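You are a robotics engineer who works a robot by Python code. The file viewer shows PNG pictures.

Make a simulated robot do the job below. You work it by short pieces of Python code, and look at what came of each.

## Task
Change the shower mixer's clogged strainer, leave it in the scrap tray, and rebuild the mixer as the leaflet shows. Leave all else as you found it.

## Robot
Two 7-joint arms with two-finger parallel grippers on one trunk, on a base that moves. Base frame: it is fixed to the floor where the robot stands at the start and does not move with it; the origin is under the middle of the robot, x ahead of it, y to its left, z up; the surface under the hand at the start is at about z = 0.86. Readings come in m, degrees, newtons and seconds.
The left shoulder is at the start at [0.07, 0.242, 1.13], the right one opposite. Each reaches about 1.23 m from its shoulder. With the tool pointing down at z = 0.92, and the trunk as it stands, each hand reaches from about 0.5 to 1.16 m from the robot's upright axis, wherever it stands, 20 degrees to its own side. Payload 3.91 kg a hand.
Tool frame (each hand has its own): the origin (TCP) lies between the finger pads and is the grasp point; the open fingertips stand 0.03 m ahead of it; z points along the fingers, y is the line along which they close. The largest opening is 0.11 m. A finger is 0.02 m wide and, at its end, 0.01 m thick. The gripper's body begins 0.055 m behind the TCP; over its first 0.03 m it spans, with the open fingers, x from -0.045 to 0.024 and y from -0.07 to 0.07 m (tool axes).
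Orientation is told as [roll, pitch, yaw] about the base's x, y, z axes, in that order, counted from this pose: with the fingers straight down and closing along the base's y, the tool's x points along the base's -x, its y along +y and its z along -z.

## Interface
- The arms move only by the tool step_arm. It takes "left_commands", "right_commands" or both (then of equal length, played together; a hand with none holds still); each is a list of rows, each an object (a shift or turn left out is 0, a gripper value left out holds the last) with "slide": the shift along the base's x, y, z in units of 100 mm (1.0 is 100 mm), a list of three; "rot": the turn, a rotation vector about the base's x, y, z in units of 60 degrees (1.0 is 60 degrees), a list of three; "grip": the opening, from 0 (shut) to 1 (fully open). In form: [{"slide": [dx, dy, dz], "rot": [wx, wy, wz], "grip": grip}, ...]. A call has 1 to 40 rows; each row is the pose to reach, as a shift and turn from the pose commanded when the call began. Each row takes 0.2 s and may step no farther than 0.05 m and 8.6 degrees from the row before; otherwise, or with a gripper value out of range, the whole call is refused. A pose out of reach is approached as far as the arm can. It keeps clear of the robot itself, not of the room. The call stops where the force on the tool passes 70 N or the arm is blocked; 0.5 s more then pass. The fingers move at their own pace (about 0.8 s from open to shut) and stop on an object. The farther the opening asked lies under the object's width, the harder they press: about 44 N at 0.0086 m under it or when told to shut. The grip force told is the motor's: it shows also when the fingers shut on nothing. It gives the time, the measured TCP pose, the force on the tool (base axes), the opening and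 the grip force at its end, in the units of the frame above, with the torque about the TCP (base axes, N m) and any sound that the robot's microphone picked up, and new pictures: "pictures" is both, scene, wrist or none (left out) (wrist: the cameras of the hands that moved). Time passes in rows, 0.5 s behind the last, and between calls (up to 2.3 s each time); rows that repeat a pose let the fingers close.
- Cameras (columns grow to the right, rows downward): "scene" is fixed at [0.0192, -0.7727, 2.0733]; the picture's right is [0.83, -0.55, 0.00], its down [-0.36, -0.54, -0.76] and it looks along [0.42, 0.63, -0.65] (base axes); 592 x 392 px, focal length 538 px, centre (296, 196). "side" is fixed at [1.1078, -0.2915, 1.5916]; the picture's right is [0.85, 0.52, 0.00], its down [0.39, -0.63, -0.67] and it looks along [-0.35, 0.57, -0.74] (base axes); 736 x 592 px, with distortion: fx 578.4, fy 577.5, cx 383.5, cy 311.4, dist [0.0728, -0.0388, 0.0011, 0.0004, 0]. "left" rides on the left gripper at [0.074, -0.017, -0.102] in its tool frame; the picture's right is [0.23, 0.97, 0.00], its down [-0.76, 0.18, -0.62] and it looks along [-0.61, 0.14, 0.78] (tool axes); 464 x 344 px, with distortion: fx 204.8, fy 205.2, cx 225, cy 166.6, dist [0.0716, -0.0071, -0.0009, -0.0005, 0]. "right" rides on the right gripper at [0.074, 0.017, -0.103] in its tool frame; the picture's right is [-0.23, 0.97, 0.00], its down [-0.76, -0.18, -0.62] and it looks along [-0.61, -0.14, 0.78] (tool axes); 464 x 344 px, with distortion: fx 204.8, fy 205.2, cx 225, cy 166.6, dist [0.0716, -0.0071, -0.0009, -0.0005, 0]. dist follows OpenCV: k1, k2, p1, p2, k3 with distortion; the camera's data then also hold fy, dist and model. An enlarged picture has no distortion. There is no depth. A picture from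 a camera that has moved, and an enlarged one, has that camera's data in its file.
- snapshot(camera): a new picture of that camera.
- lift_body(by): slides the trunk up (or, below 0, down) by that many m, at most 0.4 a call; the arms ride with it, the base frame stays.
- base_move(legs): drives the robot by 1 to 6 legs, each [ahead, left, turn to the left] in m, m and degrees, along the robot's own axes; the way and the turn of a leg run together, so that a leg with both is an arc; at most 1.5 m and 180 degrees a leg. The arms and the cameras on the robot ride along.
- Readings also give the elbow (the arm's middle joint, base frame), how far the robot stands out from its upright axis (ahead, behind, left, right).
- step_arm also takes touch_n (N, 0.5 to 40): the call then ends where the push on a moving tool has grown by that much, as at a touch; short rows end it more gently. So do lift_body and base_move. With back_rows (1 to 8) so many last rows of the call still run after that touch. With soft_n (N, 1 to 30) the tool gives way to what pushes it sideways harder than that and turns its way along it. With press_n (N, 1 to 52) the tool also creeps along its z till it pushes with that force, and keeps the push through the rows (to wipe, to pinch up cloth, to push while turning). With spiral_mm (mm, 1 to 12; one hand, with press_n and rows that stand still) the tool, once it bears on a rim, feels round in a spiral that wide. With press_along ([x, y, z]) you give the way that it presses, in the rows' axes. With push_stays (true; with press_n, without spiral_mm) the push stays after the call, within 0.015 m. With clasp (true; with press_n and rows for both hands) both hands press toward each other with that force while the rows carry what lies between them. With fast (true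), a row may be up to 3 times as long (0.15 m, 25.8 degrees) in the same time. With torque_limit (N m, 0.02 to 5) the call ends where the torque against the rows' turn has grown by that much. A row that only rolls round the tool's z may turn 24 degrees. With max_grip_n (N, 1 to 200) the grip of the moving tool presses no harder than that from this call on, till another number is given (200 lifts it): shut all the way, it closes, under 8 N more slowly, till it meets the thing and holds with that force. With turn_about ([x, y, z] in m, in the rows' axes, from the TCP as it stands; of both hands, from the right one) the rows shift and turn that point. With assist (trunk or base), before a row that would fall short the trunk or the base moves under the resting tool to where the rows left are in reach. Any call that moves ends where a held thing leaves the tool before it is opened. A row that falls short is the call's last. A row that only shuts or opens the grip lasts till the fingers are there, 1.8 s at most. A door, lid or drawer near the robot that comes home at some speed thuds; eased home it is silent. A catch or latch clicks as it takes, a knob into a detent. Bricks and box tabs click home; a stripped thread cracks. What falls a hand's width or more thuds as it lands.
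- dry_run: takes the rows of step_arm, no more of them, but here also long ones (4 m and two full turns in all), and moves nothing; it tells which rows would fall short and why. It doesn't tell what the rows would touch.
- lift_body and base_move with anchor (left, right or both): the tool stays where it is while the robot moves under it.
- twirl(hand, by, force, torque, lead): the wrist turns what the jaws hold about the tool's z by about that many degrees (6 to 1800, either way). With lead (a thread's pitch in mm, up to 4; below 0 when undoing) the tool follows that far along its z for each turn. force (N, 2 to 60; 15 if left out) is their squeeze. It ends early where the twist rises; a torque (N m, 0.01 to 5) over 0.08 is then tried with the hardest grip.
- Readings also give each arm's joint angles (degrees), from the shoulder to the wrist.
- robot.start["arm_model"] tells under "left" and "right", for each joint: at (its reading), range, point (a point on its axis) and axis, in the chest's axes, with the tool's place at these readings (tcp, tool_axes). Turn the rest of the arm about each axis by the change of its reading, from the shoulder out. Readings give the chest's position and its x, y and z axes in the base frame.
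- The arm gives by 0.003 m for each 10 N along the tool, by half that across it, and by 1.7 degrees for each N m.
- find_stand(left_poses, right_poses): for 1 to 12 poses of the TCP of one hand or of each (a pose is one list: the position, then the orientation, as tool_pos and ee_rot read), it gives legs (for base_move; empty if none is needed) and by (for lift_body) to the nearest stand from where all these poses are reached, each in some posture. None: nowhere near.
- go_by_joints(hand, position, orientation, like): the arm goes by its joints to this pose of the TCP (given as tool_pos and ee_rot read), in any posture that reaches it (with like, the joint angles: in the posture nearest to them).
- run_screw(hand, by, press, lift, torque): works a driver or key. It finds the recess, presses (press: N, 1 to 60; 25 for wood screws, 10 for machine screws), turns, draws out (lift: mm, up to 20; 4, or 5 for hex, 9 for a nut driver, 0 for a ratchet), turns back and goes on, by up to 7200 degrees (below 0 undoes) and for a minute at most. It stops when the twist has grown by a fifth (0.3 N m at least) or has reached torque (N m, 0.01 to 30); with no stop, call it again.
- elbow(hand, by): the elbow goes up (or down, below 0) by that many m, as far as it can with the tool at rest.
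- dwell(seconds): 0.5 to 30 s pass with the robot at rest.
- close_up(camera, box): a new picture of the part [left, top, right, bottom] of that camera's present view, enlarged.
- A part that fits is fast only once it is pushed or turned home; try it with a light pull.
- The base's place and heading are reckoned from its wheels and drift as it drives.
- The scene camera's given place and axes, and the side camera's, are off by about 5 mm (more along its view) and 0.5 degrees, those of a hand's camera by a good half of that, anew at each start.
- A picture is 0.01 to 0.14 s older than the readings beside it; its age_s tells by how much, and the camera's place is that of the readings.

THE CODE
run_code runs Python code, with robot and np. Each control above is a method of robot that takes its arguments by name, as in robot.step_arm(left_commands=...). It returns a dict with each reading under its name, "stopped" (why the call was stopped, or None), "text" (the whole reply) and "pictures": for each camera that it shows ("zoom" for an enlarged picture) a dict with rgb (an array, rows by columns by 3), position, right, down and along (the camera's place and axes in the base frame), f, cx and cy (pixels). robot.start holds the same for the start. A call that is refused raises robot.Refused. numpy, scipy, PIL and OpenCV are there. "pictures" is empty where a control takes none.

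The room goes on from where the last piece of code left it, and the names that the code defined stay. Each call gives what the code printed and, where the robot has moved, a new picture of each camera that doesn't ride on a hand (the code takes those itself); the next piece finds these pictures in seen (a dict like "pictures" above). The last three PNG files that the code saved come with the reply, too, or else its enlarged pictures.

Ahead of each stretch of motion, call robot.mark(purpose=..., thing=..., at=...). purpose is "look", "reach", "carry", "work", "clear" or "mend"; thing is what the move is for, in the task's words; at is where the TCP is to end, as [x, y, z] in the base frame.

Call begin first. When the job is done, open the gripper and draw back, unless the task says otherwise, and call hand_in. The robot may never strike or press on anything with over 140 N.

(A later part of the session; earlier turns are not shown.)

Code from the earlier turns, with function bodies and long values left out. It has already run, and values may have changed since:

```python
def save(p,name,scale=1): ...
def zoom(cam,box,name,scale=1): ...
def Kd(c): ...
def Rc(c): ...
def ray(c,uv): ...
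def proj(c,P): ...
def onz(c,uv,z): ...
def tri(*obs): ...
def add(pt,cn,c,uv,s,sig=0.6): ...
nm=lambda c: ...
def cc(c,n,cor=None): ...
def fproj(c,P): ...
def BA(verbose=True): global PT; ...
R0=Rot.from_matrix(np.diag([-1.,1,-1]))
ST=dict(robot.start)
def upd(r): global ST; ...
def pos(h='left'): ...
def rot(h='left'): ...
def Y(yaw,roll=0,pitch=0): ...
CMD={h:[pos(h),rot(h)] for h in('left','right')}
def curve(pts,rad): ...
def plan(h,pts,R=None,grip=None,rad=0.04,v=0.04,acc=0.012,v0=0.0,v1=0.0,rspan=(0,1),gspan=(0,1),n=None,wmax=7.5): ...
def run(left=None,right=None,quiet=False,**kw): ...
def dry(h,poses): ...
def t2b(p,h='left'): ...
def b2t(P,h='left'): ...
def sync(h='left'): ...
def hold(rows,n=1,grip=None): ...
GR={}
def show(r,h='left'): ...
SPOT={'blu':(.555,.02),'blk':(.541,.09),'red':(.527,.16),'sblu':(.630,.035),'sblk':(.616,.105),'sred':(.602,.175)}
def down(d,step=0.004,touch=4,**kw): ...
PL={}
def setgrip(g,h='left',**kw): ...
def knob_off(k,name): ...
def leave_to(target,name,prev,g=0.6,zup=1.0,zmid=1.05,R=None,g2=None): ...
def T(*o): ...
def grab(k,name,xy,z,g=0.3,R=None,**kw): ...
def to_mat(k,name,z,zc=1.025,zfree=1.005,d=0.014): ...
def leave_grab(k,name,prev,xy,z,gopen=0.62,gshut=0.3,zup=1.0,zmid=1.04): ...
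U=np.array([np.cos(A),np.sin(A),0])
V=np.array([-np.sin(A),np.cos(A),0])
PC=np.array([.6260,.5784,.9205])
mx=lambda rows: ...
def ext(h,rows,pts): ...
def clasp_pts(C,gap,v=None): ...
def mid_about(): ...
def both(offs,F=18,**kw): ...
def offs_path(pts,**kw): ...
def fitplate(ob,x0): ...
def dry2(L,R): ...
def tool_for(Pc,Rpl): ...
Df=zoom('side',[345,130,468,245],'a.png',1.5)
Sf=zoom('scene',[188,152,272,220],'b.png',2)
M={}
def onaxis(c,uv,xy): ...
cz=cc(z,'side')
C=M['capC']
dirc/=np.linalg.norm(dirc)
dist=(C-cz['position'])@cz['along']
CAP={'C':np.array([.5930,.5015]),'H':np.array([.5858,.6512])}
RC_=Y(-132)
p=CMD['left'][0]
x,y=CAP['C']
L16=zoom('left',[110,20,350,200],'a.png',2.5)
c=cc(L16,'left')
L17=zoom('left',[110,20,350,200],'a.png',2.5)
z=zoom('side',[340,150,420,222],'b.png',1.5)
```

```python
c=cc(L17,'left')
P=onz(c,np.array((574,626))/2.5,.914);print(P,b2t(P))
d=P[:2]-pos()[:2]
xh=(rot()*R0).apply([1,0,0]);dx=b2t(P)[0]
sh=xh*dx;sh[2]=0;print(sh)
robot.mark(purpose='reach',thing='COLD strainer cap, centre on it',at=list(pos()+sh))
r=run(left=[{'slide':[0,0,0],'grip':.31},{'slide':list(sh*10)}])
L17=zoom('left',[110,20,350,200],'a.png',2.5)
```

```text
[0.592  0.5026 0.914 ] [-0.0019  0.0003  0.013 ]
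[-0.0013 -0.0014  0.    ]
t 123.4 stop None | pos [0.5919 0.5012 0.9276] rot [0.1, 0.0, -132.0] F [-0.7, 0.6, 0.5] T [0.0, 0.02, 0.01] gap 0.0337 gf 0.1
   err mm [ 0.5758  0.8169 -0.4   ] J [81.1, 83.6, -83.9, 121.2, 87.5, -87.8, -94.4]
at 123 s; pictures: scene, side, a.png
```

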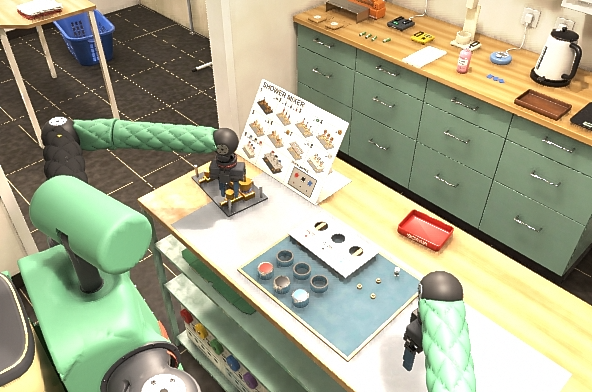

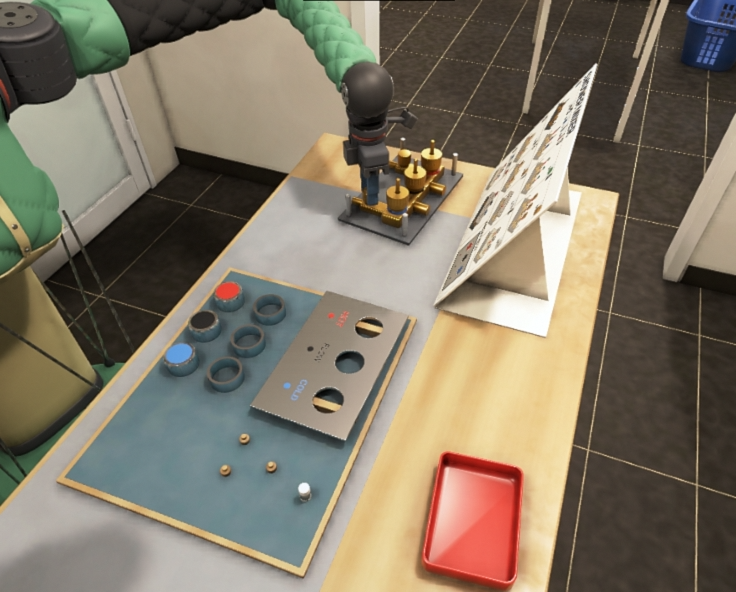

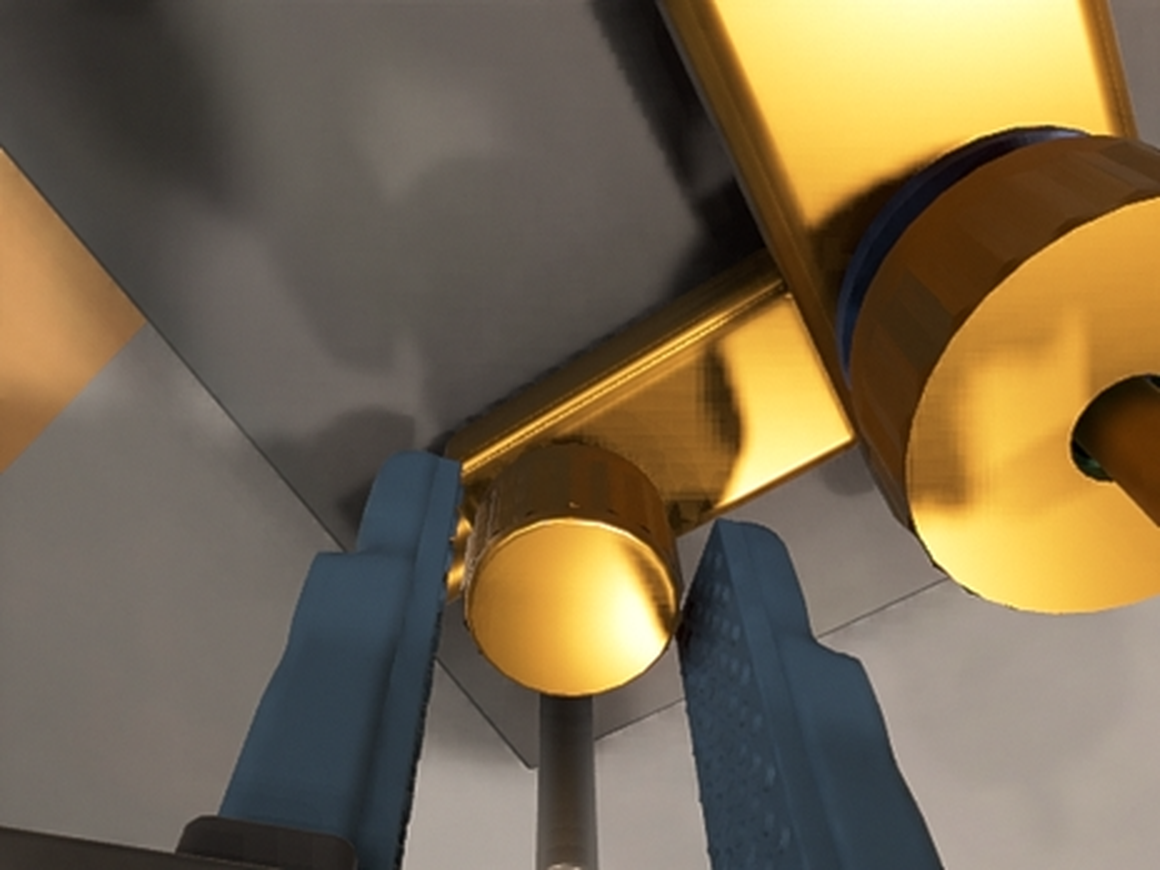

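```python
robot.mark(purpose='work',thing='COLD strainer cap, unscrew it',at=list(pos()+[0,0,.002]))
r=upd(robot.twirl(hand='left',by=-360,force=30,torque=1.0,lead=-1.5));show(r);print(r['left_joint angles'])
sync()
z=zoom('side',[340,150,420,222],'b.png',1.5)
L18=zoom('left',[110,20,350,200],'a.png',2.5)
```

```text
t 146.9 stop None | pos [0.5938 0.5016 0.9302] rot [0.2, -0.1, 48.1] F [0.1, -0.6, 0.4] T [-0.03, 0.0, 0.02] gap 0.0419 gf 0.2
   > fingers rolled: -360.0
   > strokes: 3
[61.1, 82.7, -62.2, 121.2, 86.1, -91.0, 85.6]
at 147 s; pictures: scene, side, b.png, a.png
```

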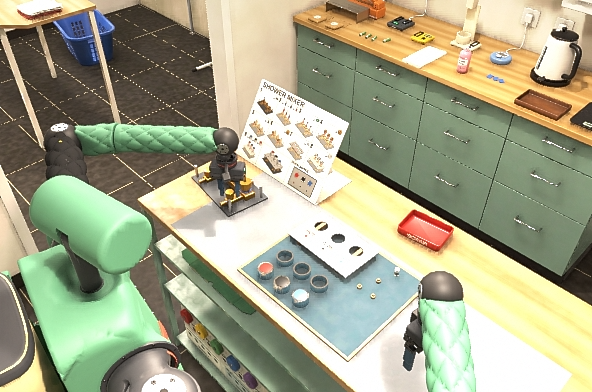

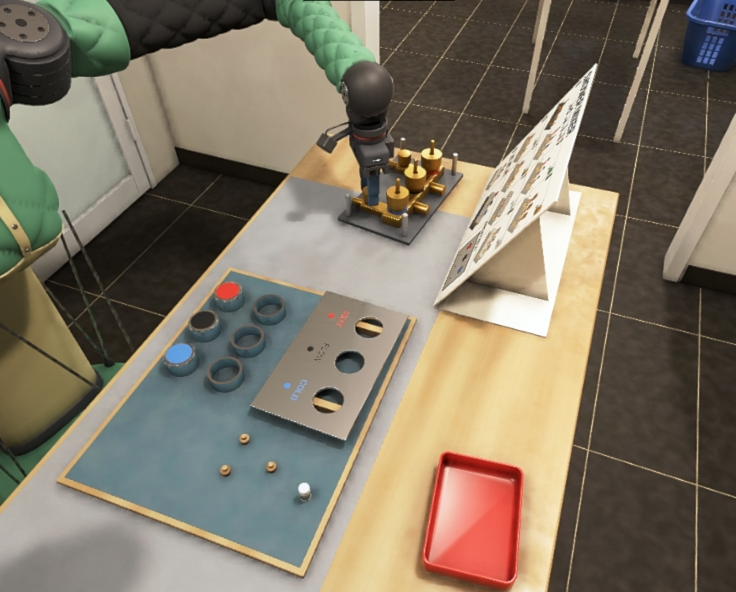

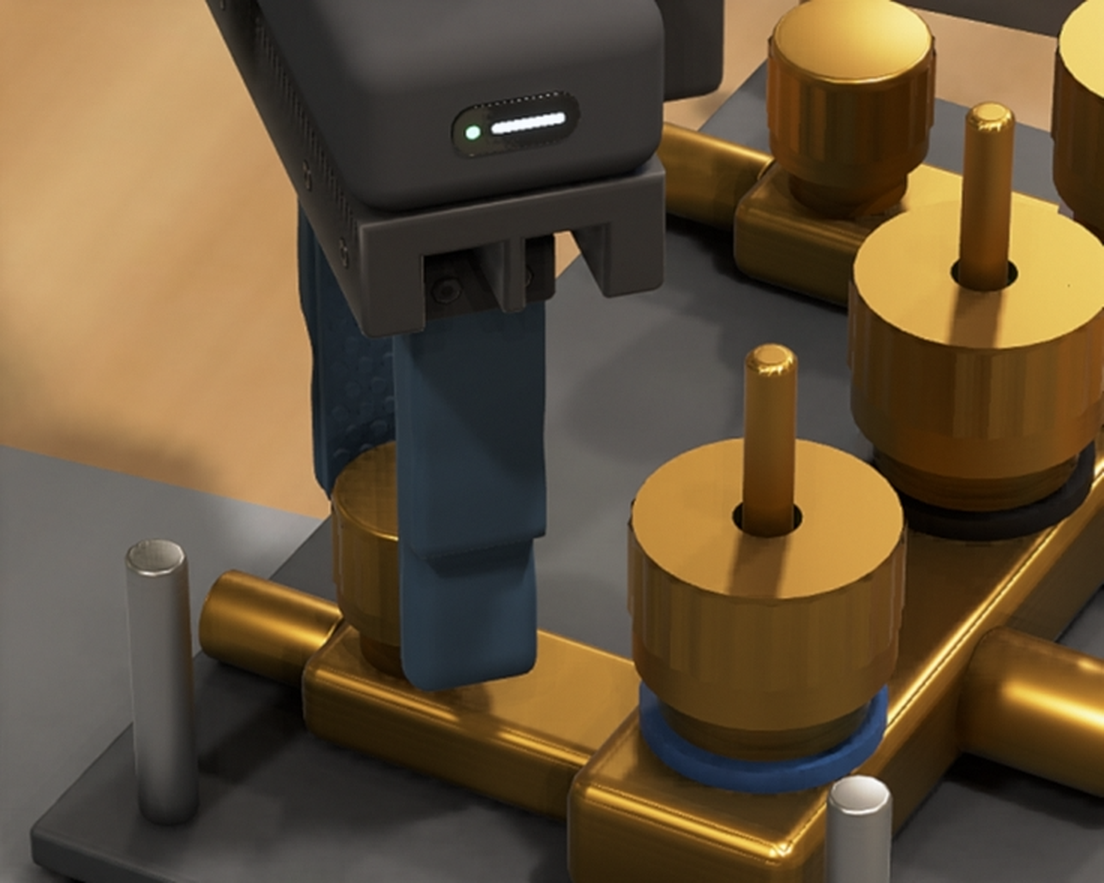

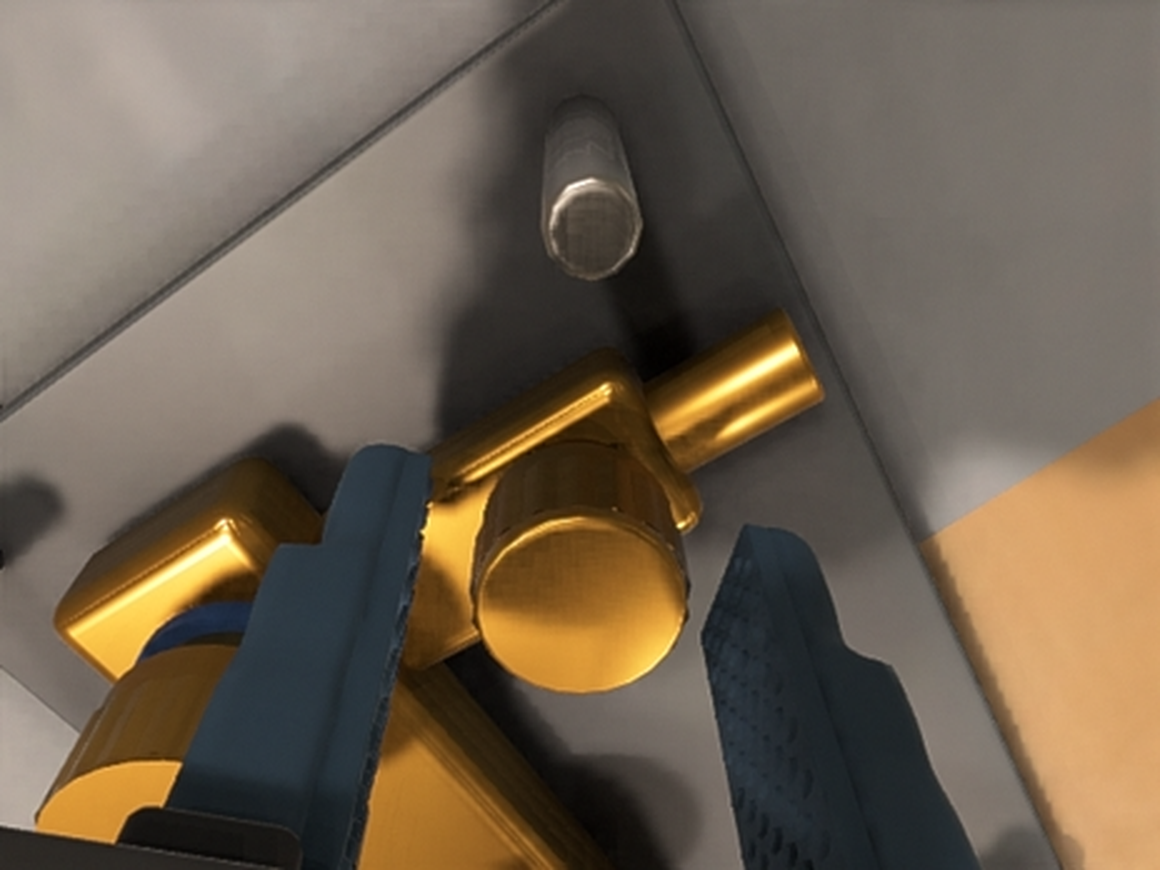

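```python
robot.mark(purpose='work',thing='COLD strainer cap, unscrew it',at=list(pos()+[0,0,.004]))
r=upd(robot.twirl(hand='left',by=-1080,force=20,torque=1.0,lead=-1.5));show(r);print(r['left_joint angles'])
sync()
z=zoom('side',[340,150,420,222],'b.png',1.5)
L18=zoom('left',[110,20,350,200],'a.png',2.5)
```

```text
t 203.1 stop it has come off its thread and is still held | pos [0.5927 0.503  0.939 ] rot [0.5, -0.4, 107.8] F [0.9, 0.5, -0.2] T [-0.01, -0.02, 0.01] gap 0.0273 gf 21.6
   > fingers rolled: -780.0
   > strokes: 5
   > stopped: it has come off its thread and is still held
[35.8, 78.7, -32.6, 121.0, 84.0, -98.2, 144.7]
at 203 s; pictures: scene, side, b.png, a.png
```

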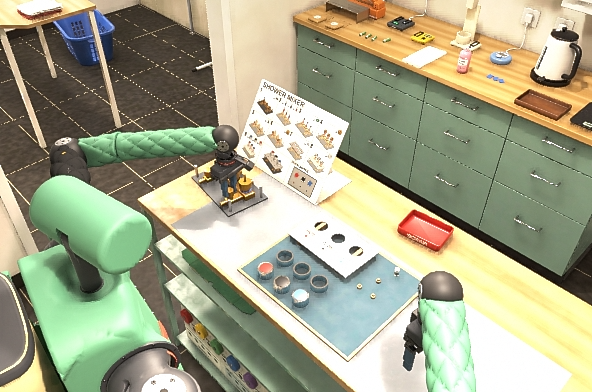

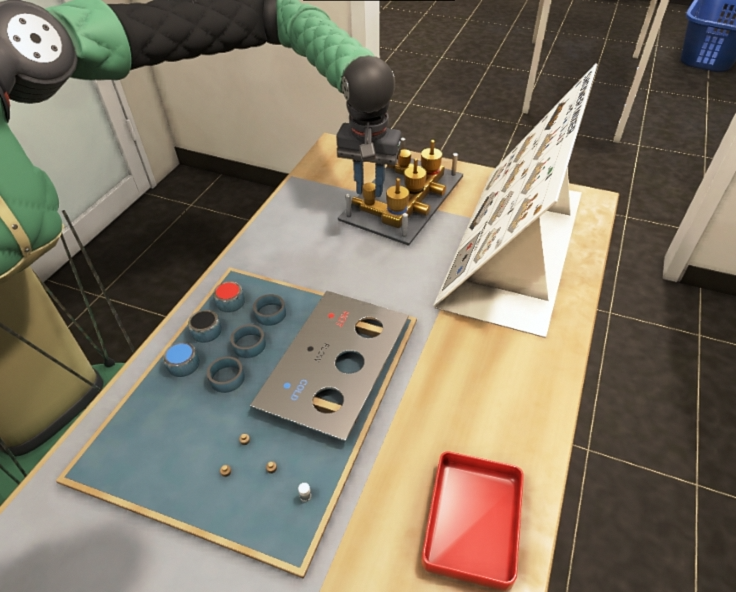

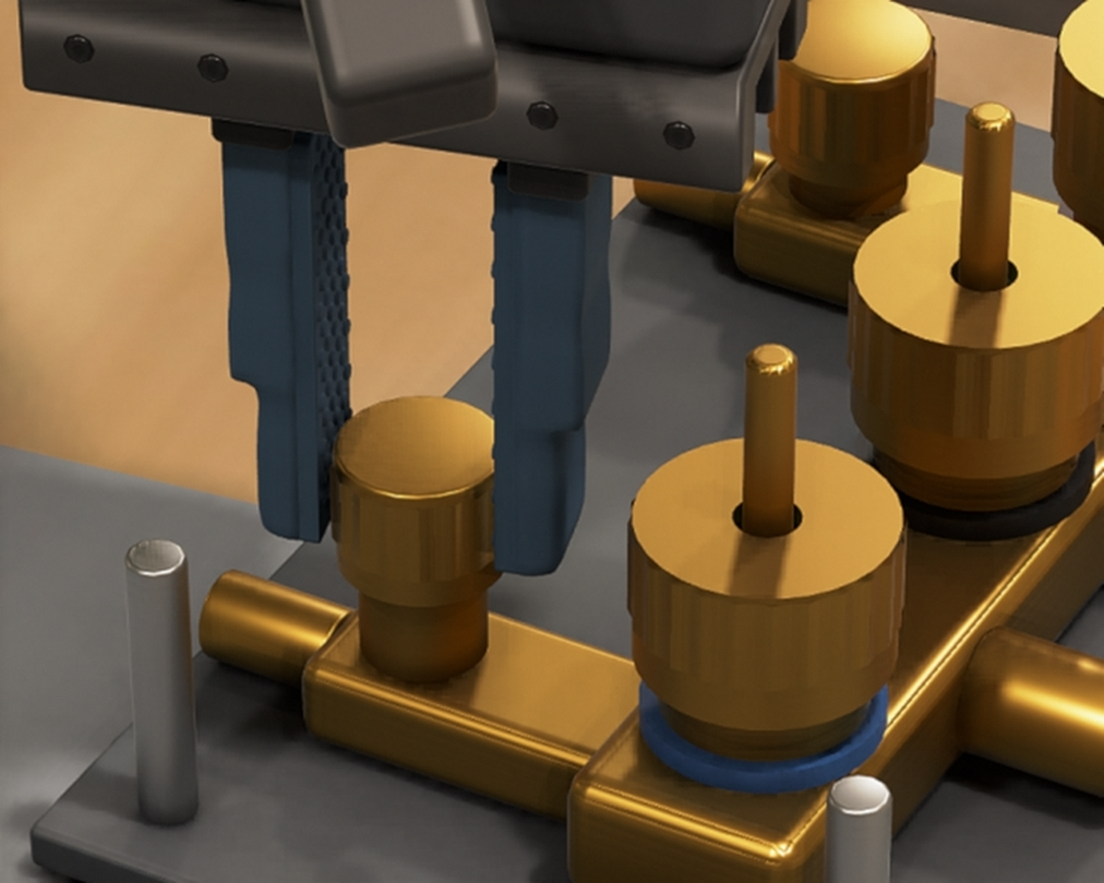

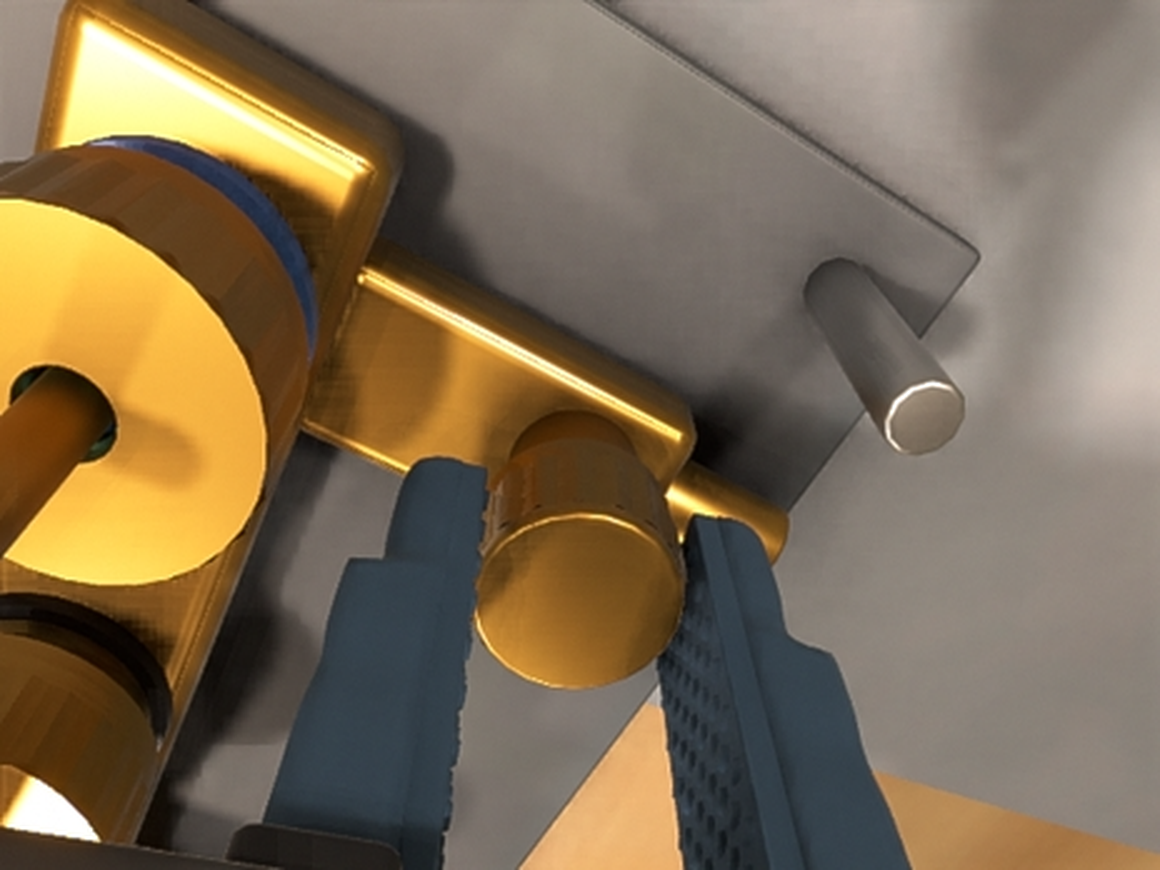

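```python
GR['capC']=dict(p=pos(),R=rot())
print(ST['left_elbow'])
p=CMD['left'][0]
robot.mark(purpose='work',thing='COLD strainer cap, lift it off',at=list(p+[0,0,.035]))
r=run(left=plan('left',[p+[0,0,.035]],v=.008,acc=.003),touch_n=8)
print(ST['left_elbow'])
Dh=zoom('side',[345,160,405,222],'b.png',1.5)
L19=zoom('left',[170,40,290,150],'a.png',2.5)
Sh=zoom('scene',[210,175,250,210],'c.png',2)
```

```text
[0.1658, 0.7703, 1.0685]
t 205.2 stop None | pos [0.5928 0.5014 0.973 ] rot [0.6, -0.4, 107.8] F [0.0, 0.1, -1.0] T [0.01, 0.0, 0.02] gap 0.0267 gf 43.0
   err mm [ 0.1 -1.6 -1. ] J [38.5, 78.3, -31.1, 121.0, 86.2, -101.8, 145.1]
[0.1738, 0.7685, 1.0689]
at 205 s; pictures: scene, side, b.png, a.png, c.png
```

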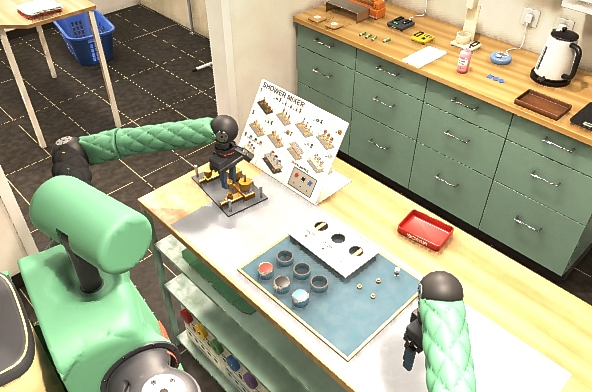

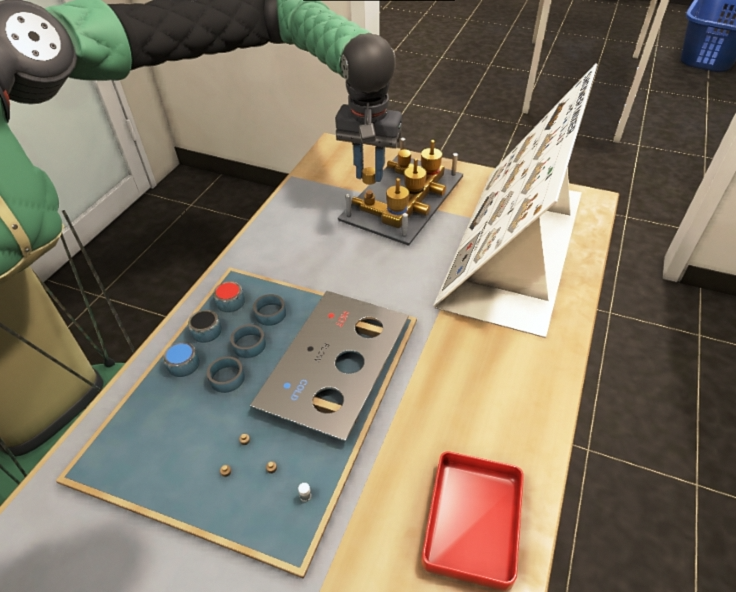

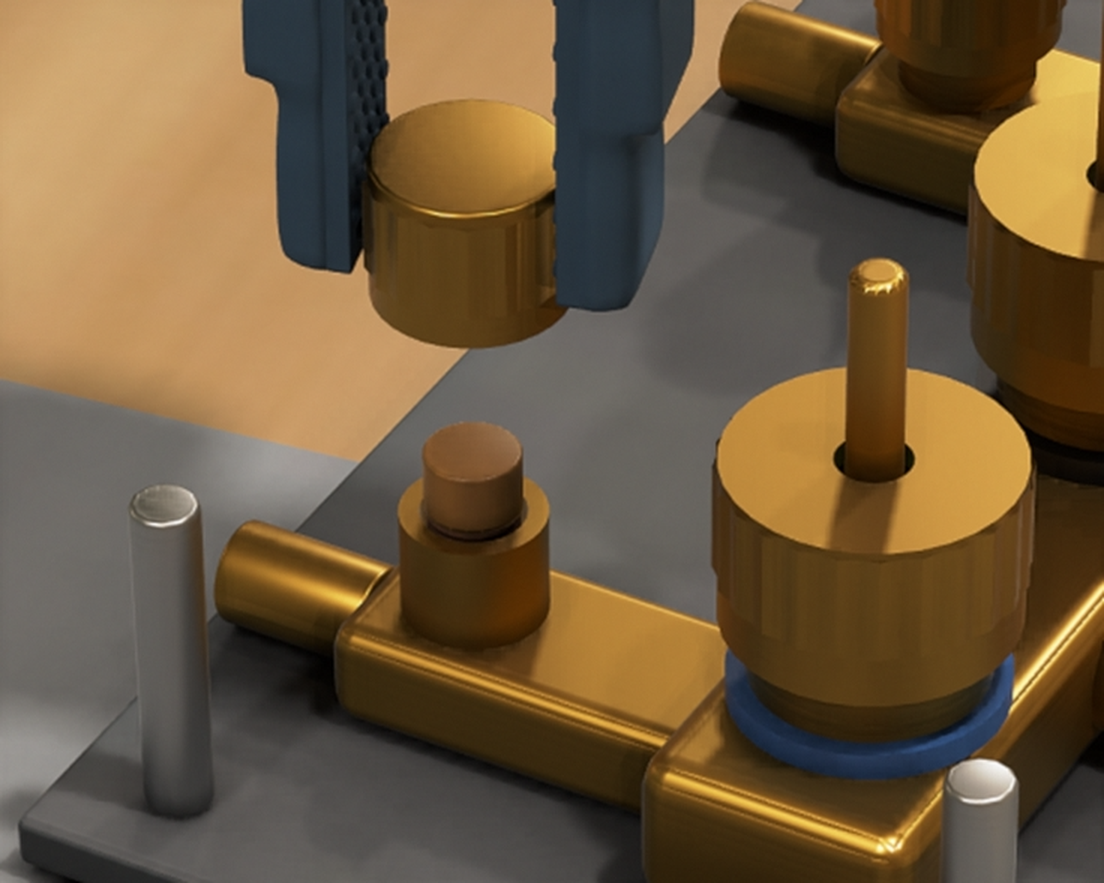

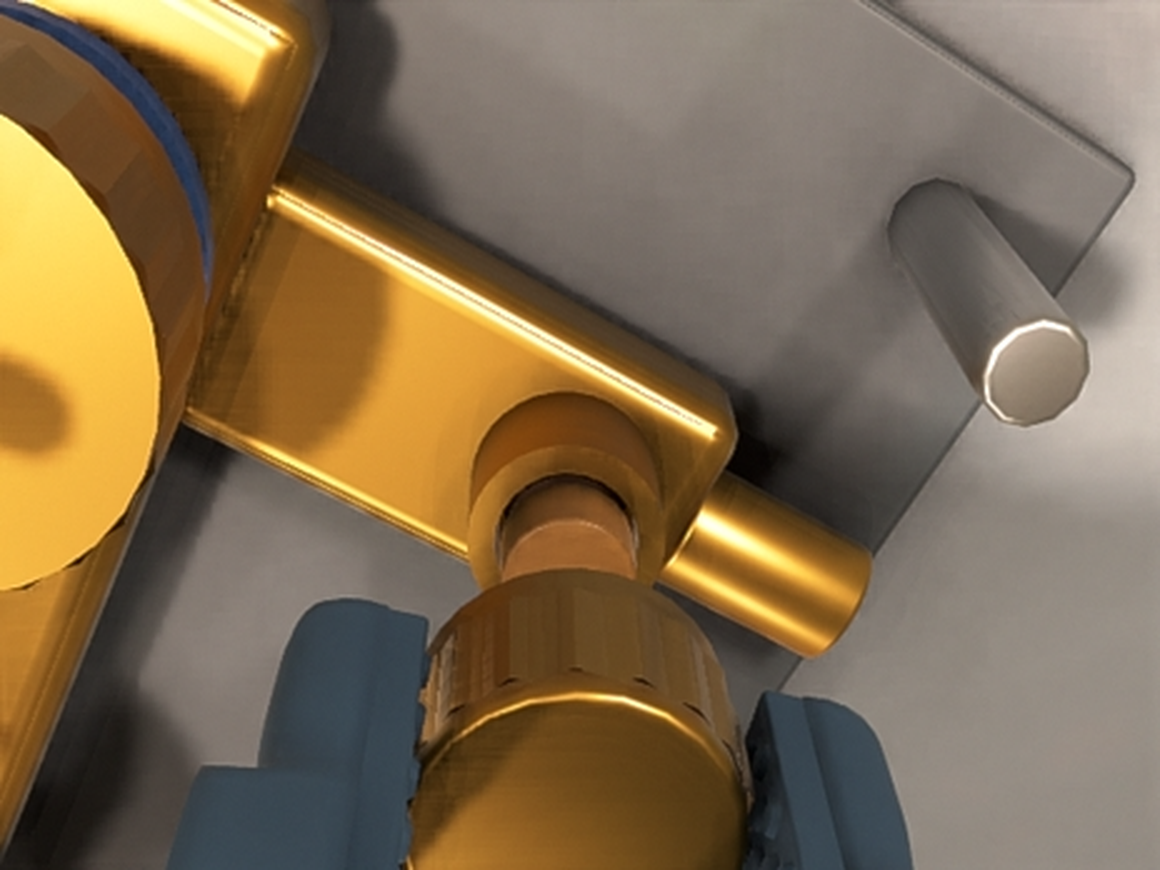

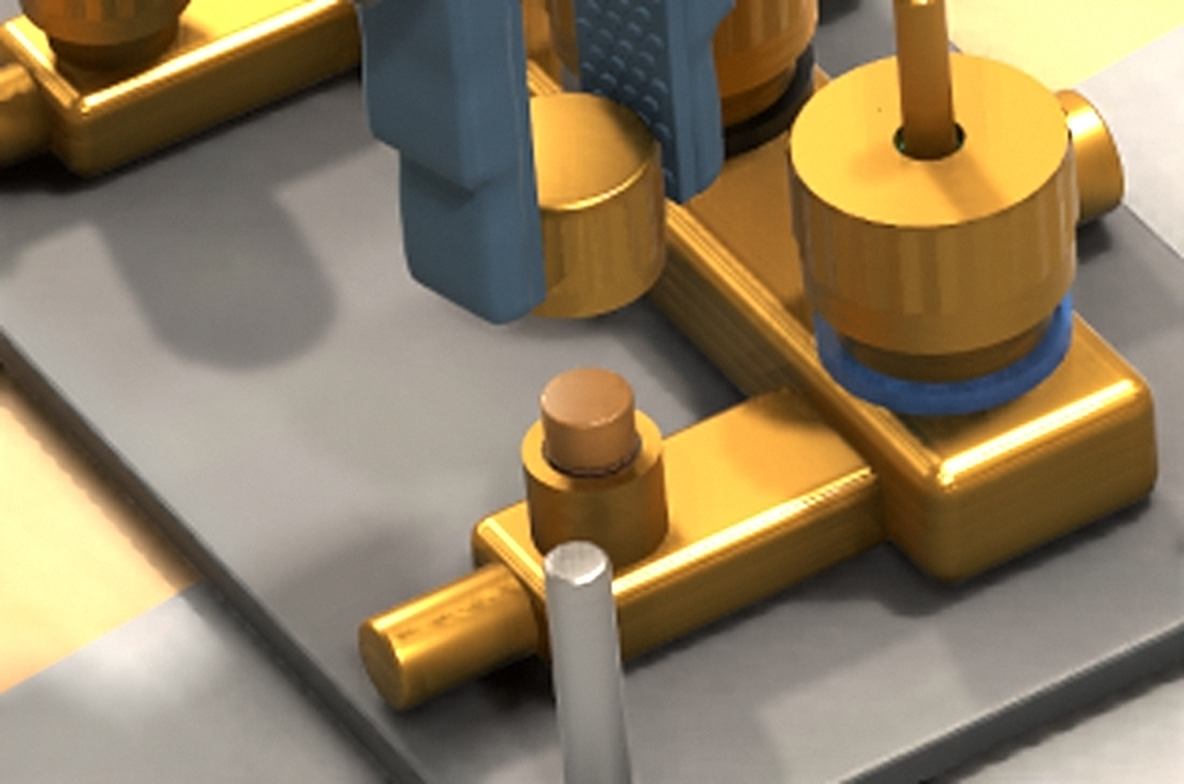

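```python
Ps,e=T((Dh,'side',(473,452),1.5),(Sh,'scene',(587,394),2));print('strainer top',Ps,e)
Pn,e=T((Dh,'side',(474,514),1.5),(Sh,'scene',(593,449),2));print('neck top',Pn,e)
c=cc(Dh,'side');dist=(Ps-c['position'])@c['along'];k_=dist/c['f']/1.5
print('head',(523-422)*k_,'bore',(528-420)*k_,'neck',(550-398)*k_)
Pc,e=T((Dh,'side',(469,156),1.5),(Sh,'scene',(580,150),2));print('cap top',Pc,e,b2t(Pc))
print('neck by hand cam',onz(cc(L19,'left'),np.array((566,545))/2.5,Pn[2]))
Dn=zoom('side',[280,468,328,512],'b.png',1.5)
Sn=zoom('scene',[380,258,414,286],'c.png',2)
SPOT['cap']=(.585,.355)
p=CMD['left'][0];x,y=SPOT['cap']
robot.mark(purpose='carry',thing='COLD strainer cap, set it down beside the mixer',at=[x,y,.9])
r=run(left=plan('left',[[p[0],p[1]-.01,1.0],[x,y,.985],[x,y,.907]],Y(3),v=.03,acc=.008,rad=[.025,.05],rspan=(0,.85)))
print(ST['left_elbow'])
r=down(0.016,0.003,3)
PL['cap']=dict(p=pos(),R=rot())
```

```text
strainer top [0.593  0.5018 0.9105] [0.1, 0.1]
neck top [0.593  0.5017 0.9   ] [0.1, 0.1]
head 0.013868586218357888 bore 0.014829775362204473 neck 0.020871535694954445
cap top [0.5946 0.4993 0.9594] [0.5, 0.5] [ 0.0027 -0.0012  0.0136]
neck by hand cam [0.5922 0.5029 0.9   ]
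t 210.5 stop None | pos [0.5836 0.3554 0.9063] rot [-0.1, 0.2, 3.3] F [0.3, 0.9, -0.1] T [-0.01, 0.03, -0.02] gap 0.0267 gf 42.7
   err mm [-1.4  0.4 -0.7] J [46.0, 67.1, -46.2, 128.3, 78.7, -101.0, 57.1]
[0.2618, 0.7293, 1.0104]
t 212.2 stop stopped in row 6 (left hand): the force on the tool changed by as much as was asked; the commanded pose now lies on the row's line, as far along as the tool got | pos [0.5828 0.3539 0.8956] rot [-0.1, 0.2, 3.3] F [-1.2, -0.2, 0.4] T [0.03, -0.03, 0.03] gap 0.0267 gf 42.8
   > stopped in row 6 (left hand): the force on the tool changed by as much as was asked; the commanded pose now lies on the row's line, as far along as the tool got
   err mm [0. 0. 0.] J [45.1, 67.0, -46.6, 128.2, 77.7, -100.3, 56.9]
at 212 s; pictures: scene, side, b.png, c.png
```

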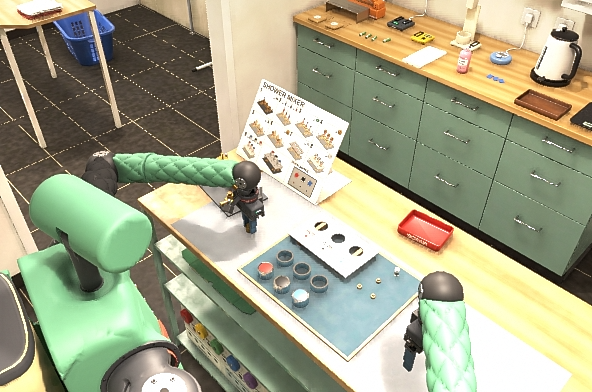

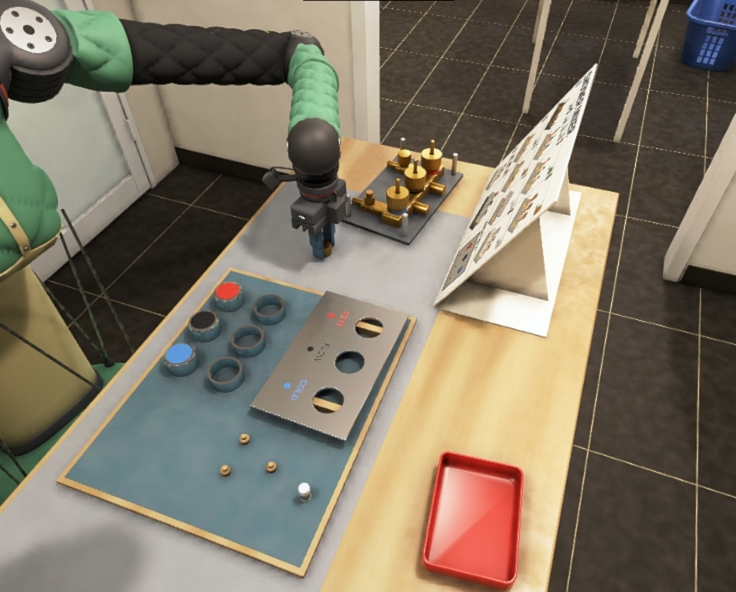

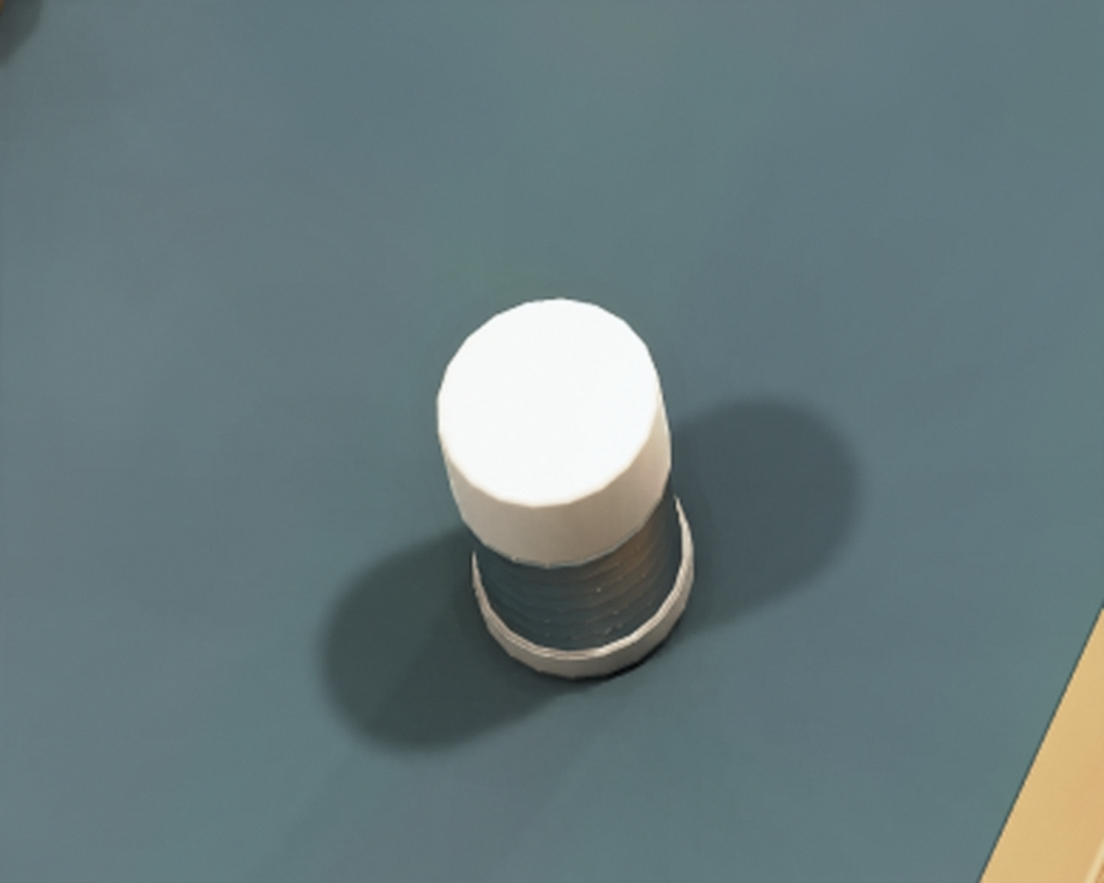

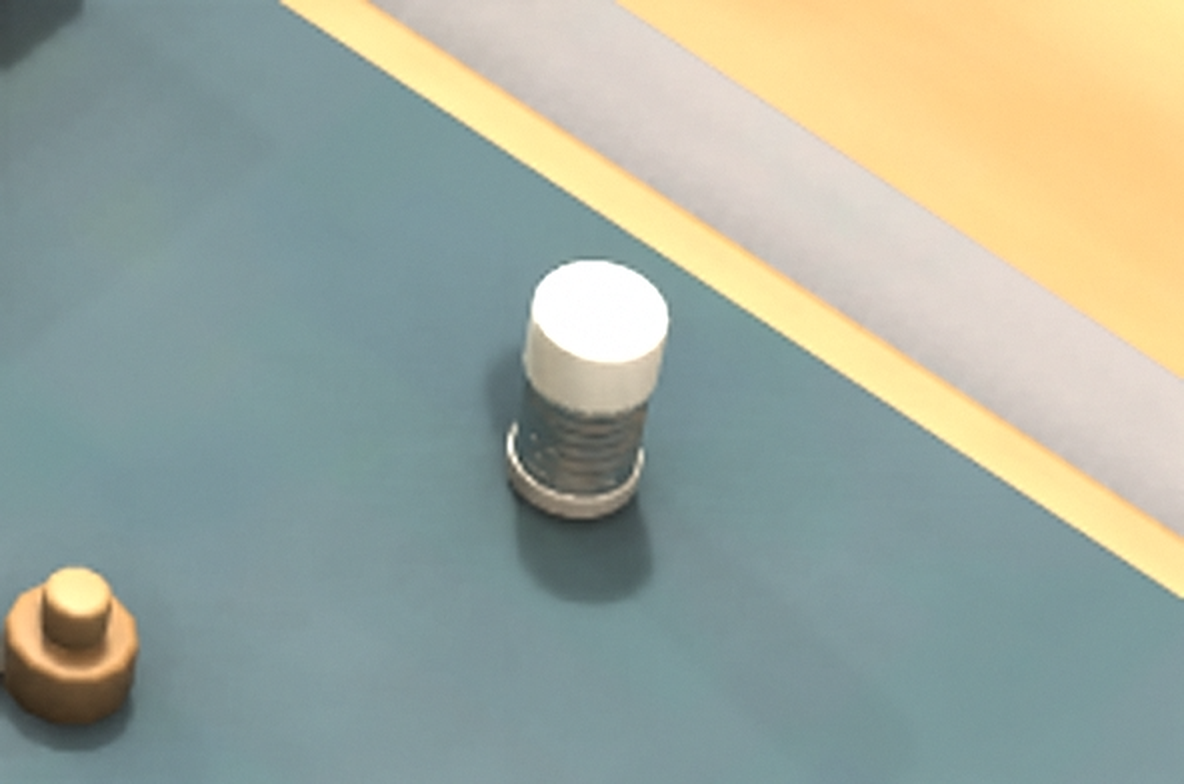

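```python
Pnew,e=T((Dn,'side',(548,401),1.5),(Sn,'scene',(600,311),2));print('new top',Pnew,e)
Pnb,e=T((Dn,'side',(583,573),1.5),(Sn,'scene',(574,466),2));print('new bottom',Pnb,e)
print(ST['chest position'])
NECK=np.array([.5928,.5021])
robot.mark(purpose='clear',thing='COLD strainer cap',at=list(pos()))
setgrip(0.36,quiet=True)
p=CMD['left'][0];x,y=NECK
robot.mark(purpose='reach',thing='clogged strainer',at=[x,y,.955])
r=run(left=plan('left',[[p[0],p[1],.985],[x,y,.995],[x,y,.955]],Y(3),grip=0.27,gspan=(.4,.8),v=.035,acc=.01,rad=[.04,.025]))
L20=zoom('left',[170,50,290,160],'a.png',2.5)
print(fproj(cc(L20,'left'),Ps)*2.5)
z=zoom('side',[295,160,405,280],'b.png',1.5)
```

```text
new top [ 0.8463 -0.0548  0.8922] [0.0, 0.0]
new bottom [ 0.8463 -0.0551  0.8682] [0.1, 0.1]
[0.0085, 0.0, 1.1548]
t 215.9 stop None | pos [0.5952 0.5028 0.9543] rot [0.0, 0.1, 2.7] F [0.9, -1.0, 0.2] T [0.0, 0.04, 0.0] gap 0.0295 gf 0.0
   err mm [ 2.4  0.7 -0.7] J [44.0, 80.4, -40.6, 121.0, 85.7, -96.4, 39.8]
[570.6664 564.3304]
at 216 s; pictures: scene, side, a.png, b.png
```

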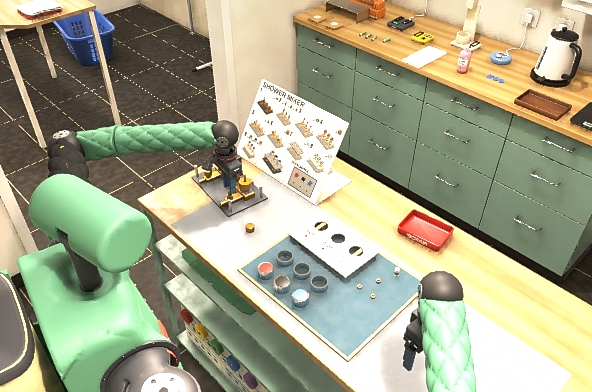

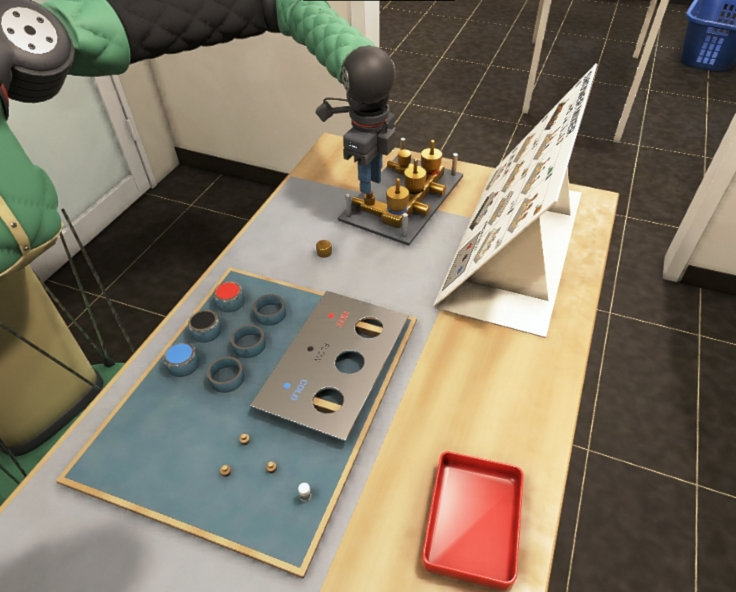

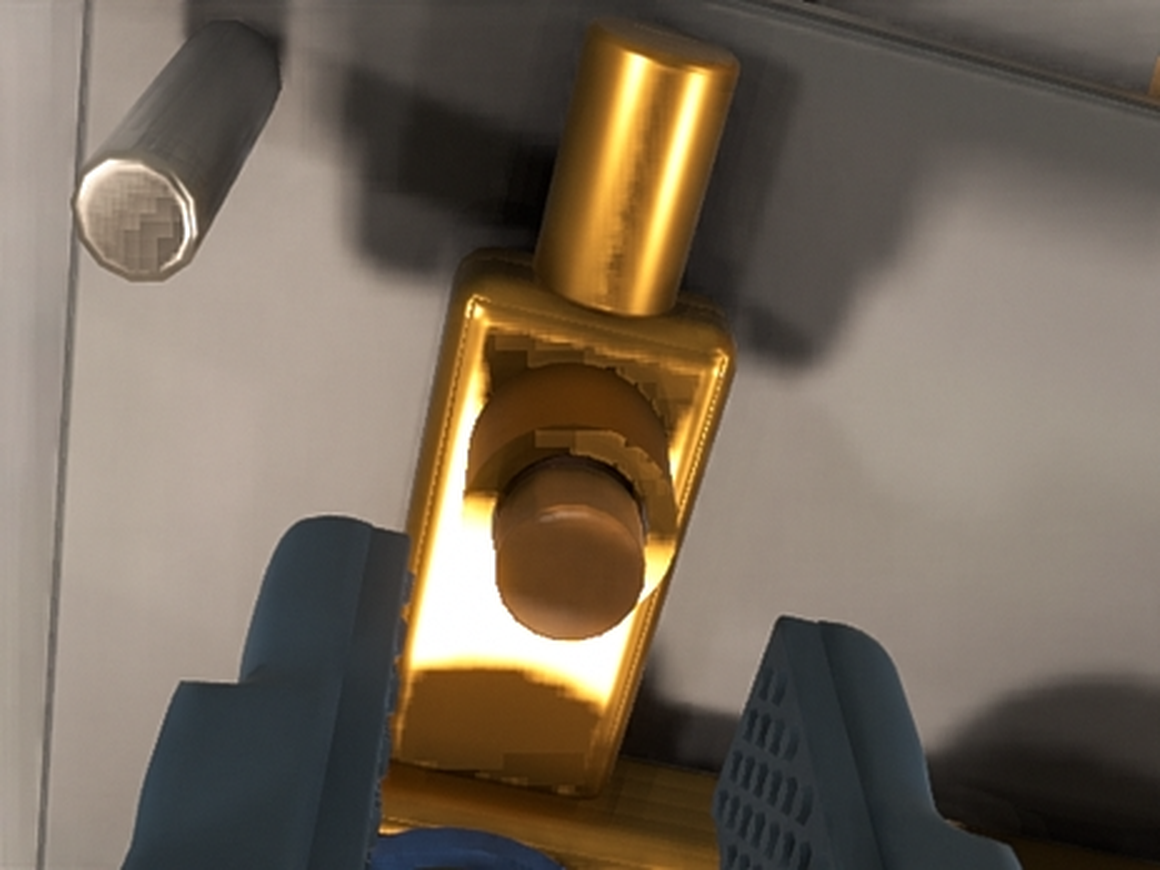

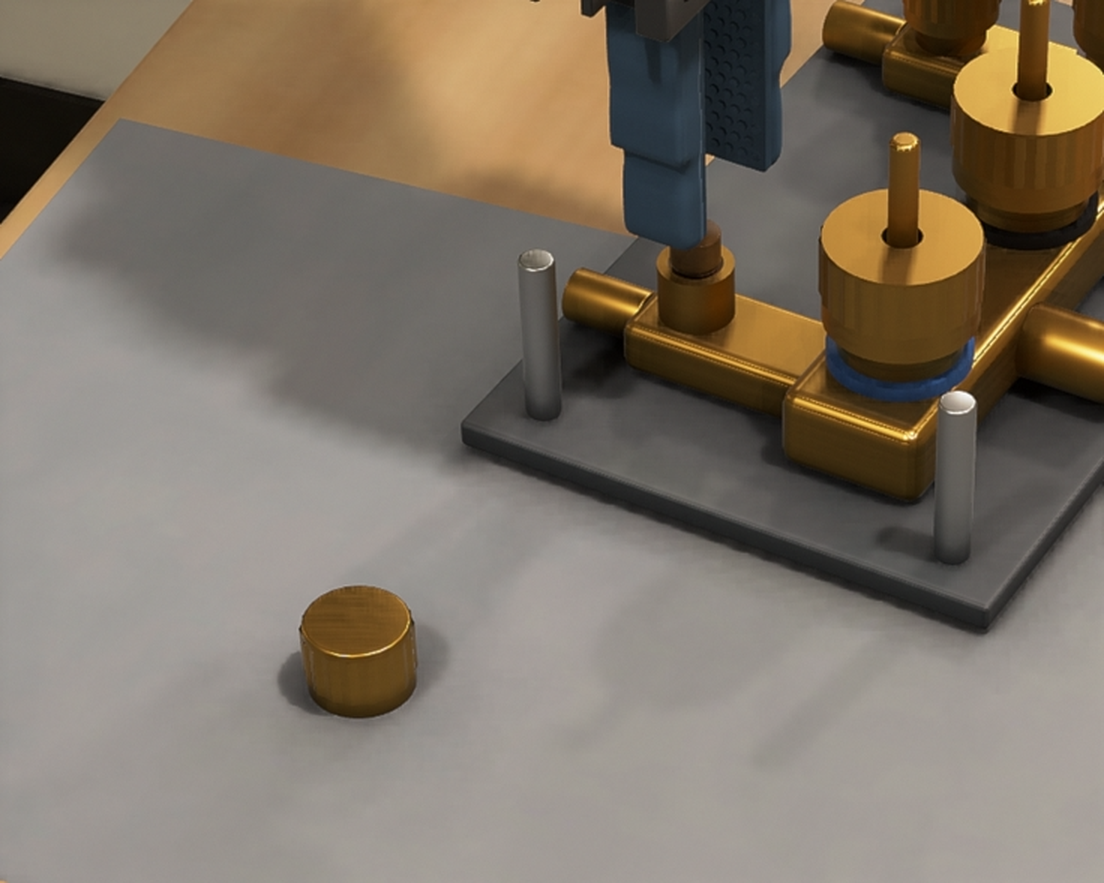

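```python
CMD['left'][0]=CMD['left'][0]+[.0012,.0005,0]
r=grab('old','clogged strainer',NECK,.9328,g=0.0,R=Y(3),max_grip_n=14)
L21=zoom('left',[170,50,290,160],'a.png',2.5)
assert .011<r['left_finger_gap']<.0155
p=CMD['left'][0]
robot.mark(purpose='work',thing='clogged strainer, draw it out',at=list(p+[0,0,.03]))
r=run(left=plan('left',[p+[0,0,.03]],v=.006,acc=.003),touch_n=10)
z=zoom('side',[345,160,405,222],'b.png',1.5)
z=zoom('scene',[210,175,250,210],'c.png',2)
```

```text
t 218.7 stop None | pos [0.5933 0.5019 0.9327] rot [0.0, -0.2, 2.6] F [1.1, 1.0, 2.4] T [0.03, -0.05, 0.01] gap 0.013 gf 11.9
   err mm [ 0.5 -0.2 -0.1] J [42.2, 80.7, -41.4, 121.2, 84.3, -94.1, 39.8]
t 220.5 stop None | pos [0.5933 0.5022 0.9624] rot [0.0, -0.2, 2.6] F [1.0, 0.0, -0.3] T [-0.03, 0.01, 0.01] gap 0.013 gf 11.6
   err mm [ 0.5  0.1 -0.4] J [44.1, 80.6, -39.9, 121.3, 86.2, -97.0, 40.0]
at 221 s; pictures: scene, side, a.png, b.png, c.png
```

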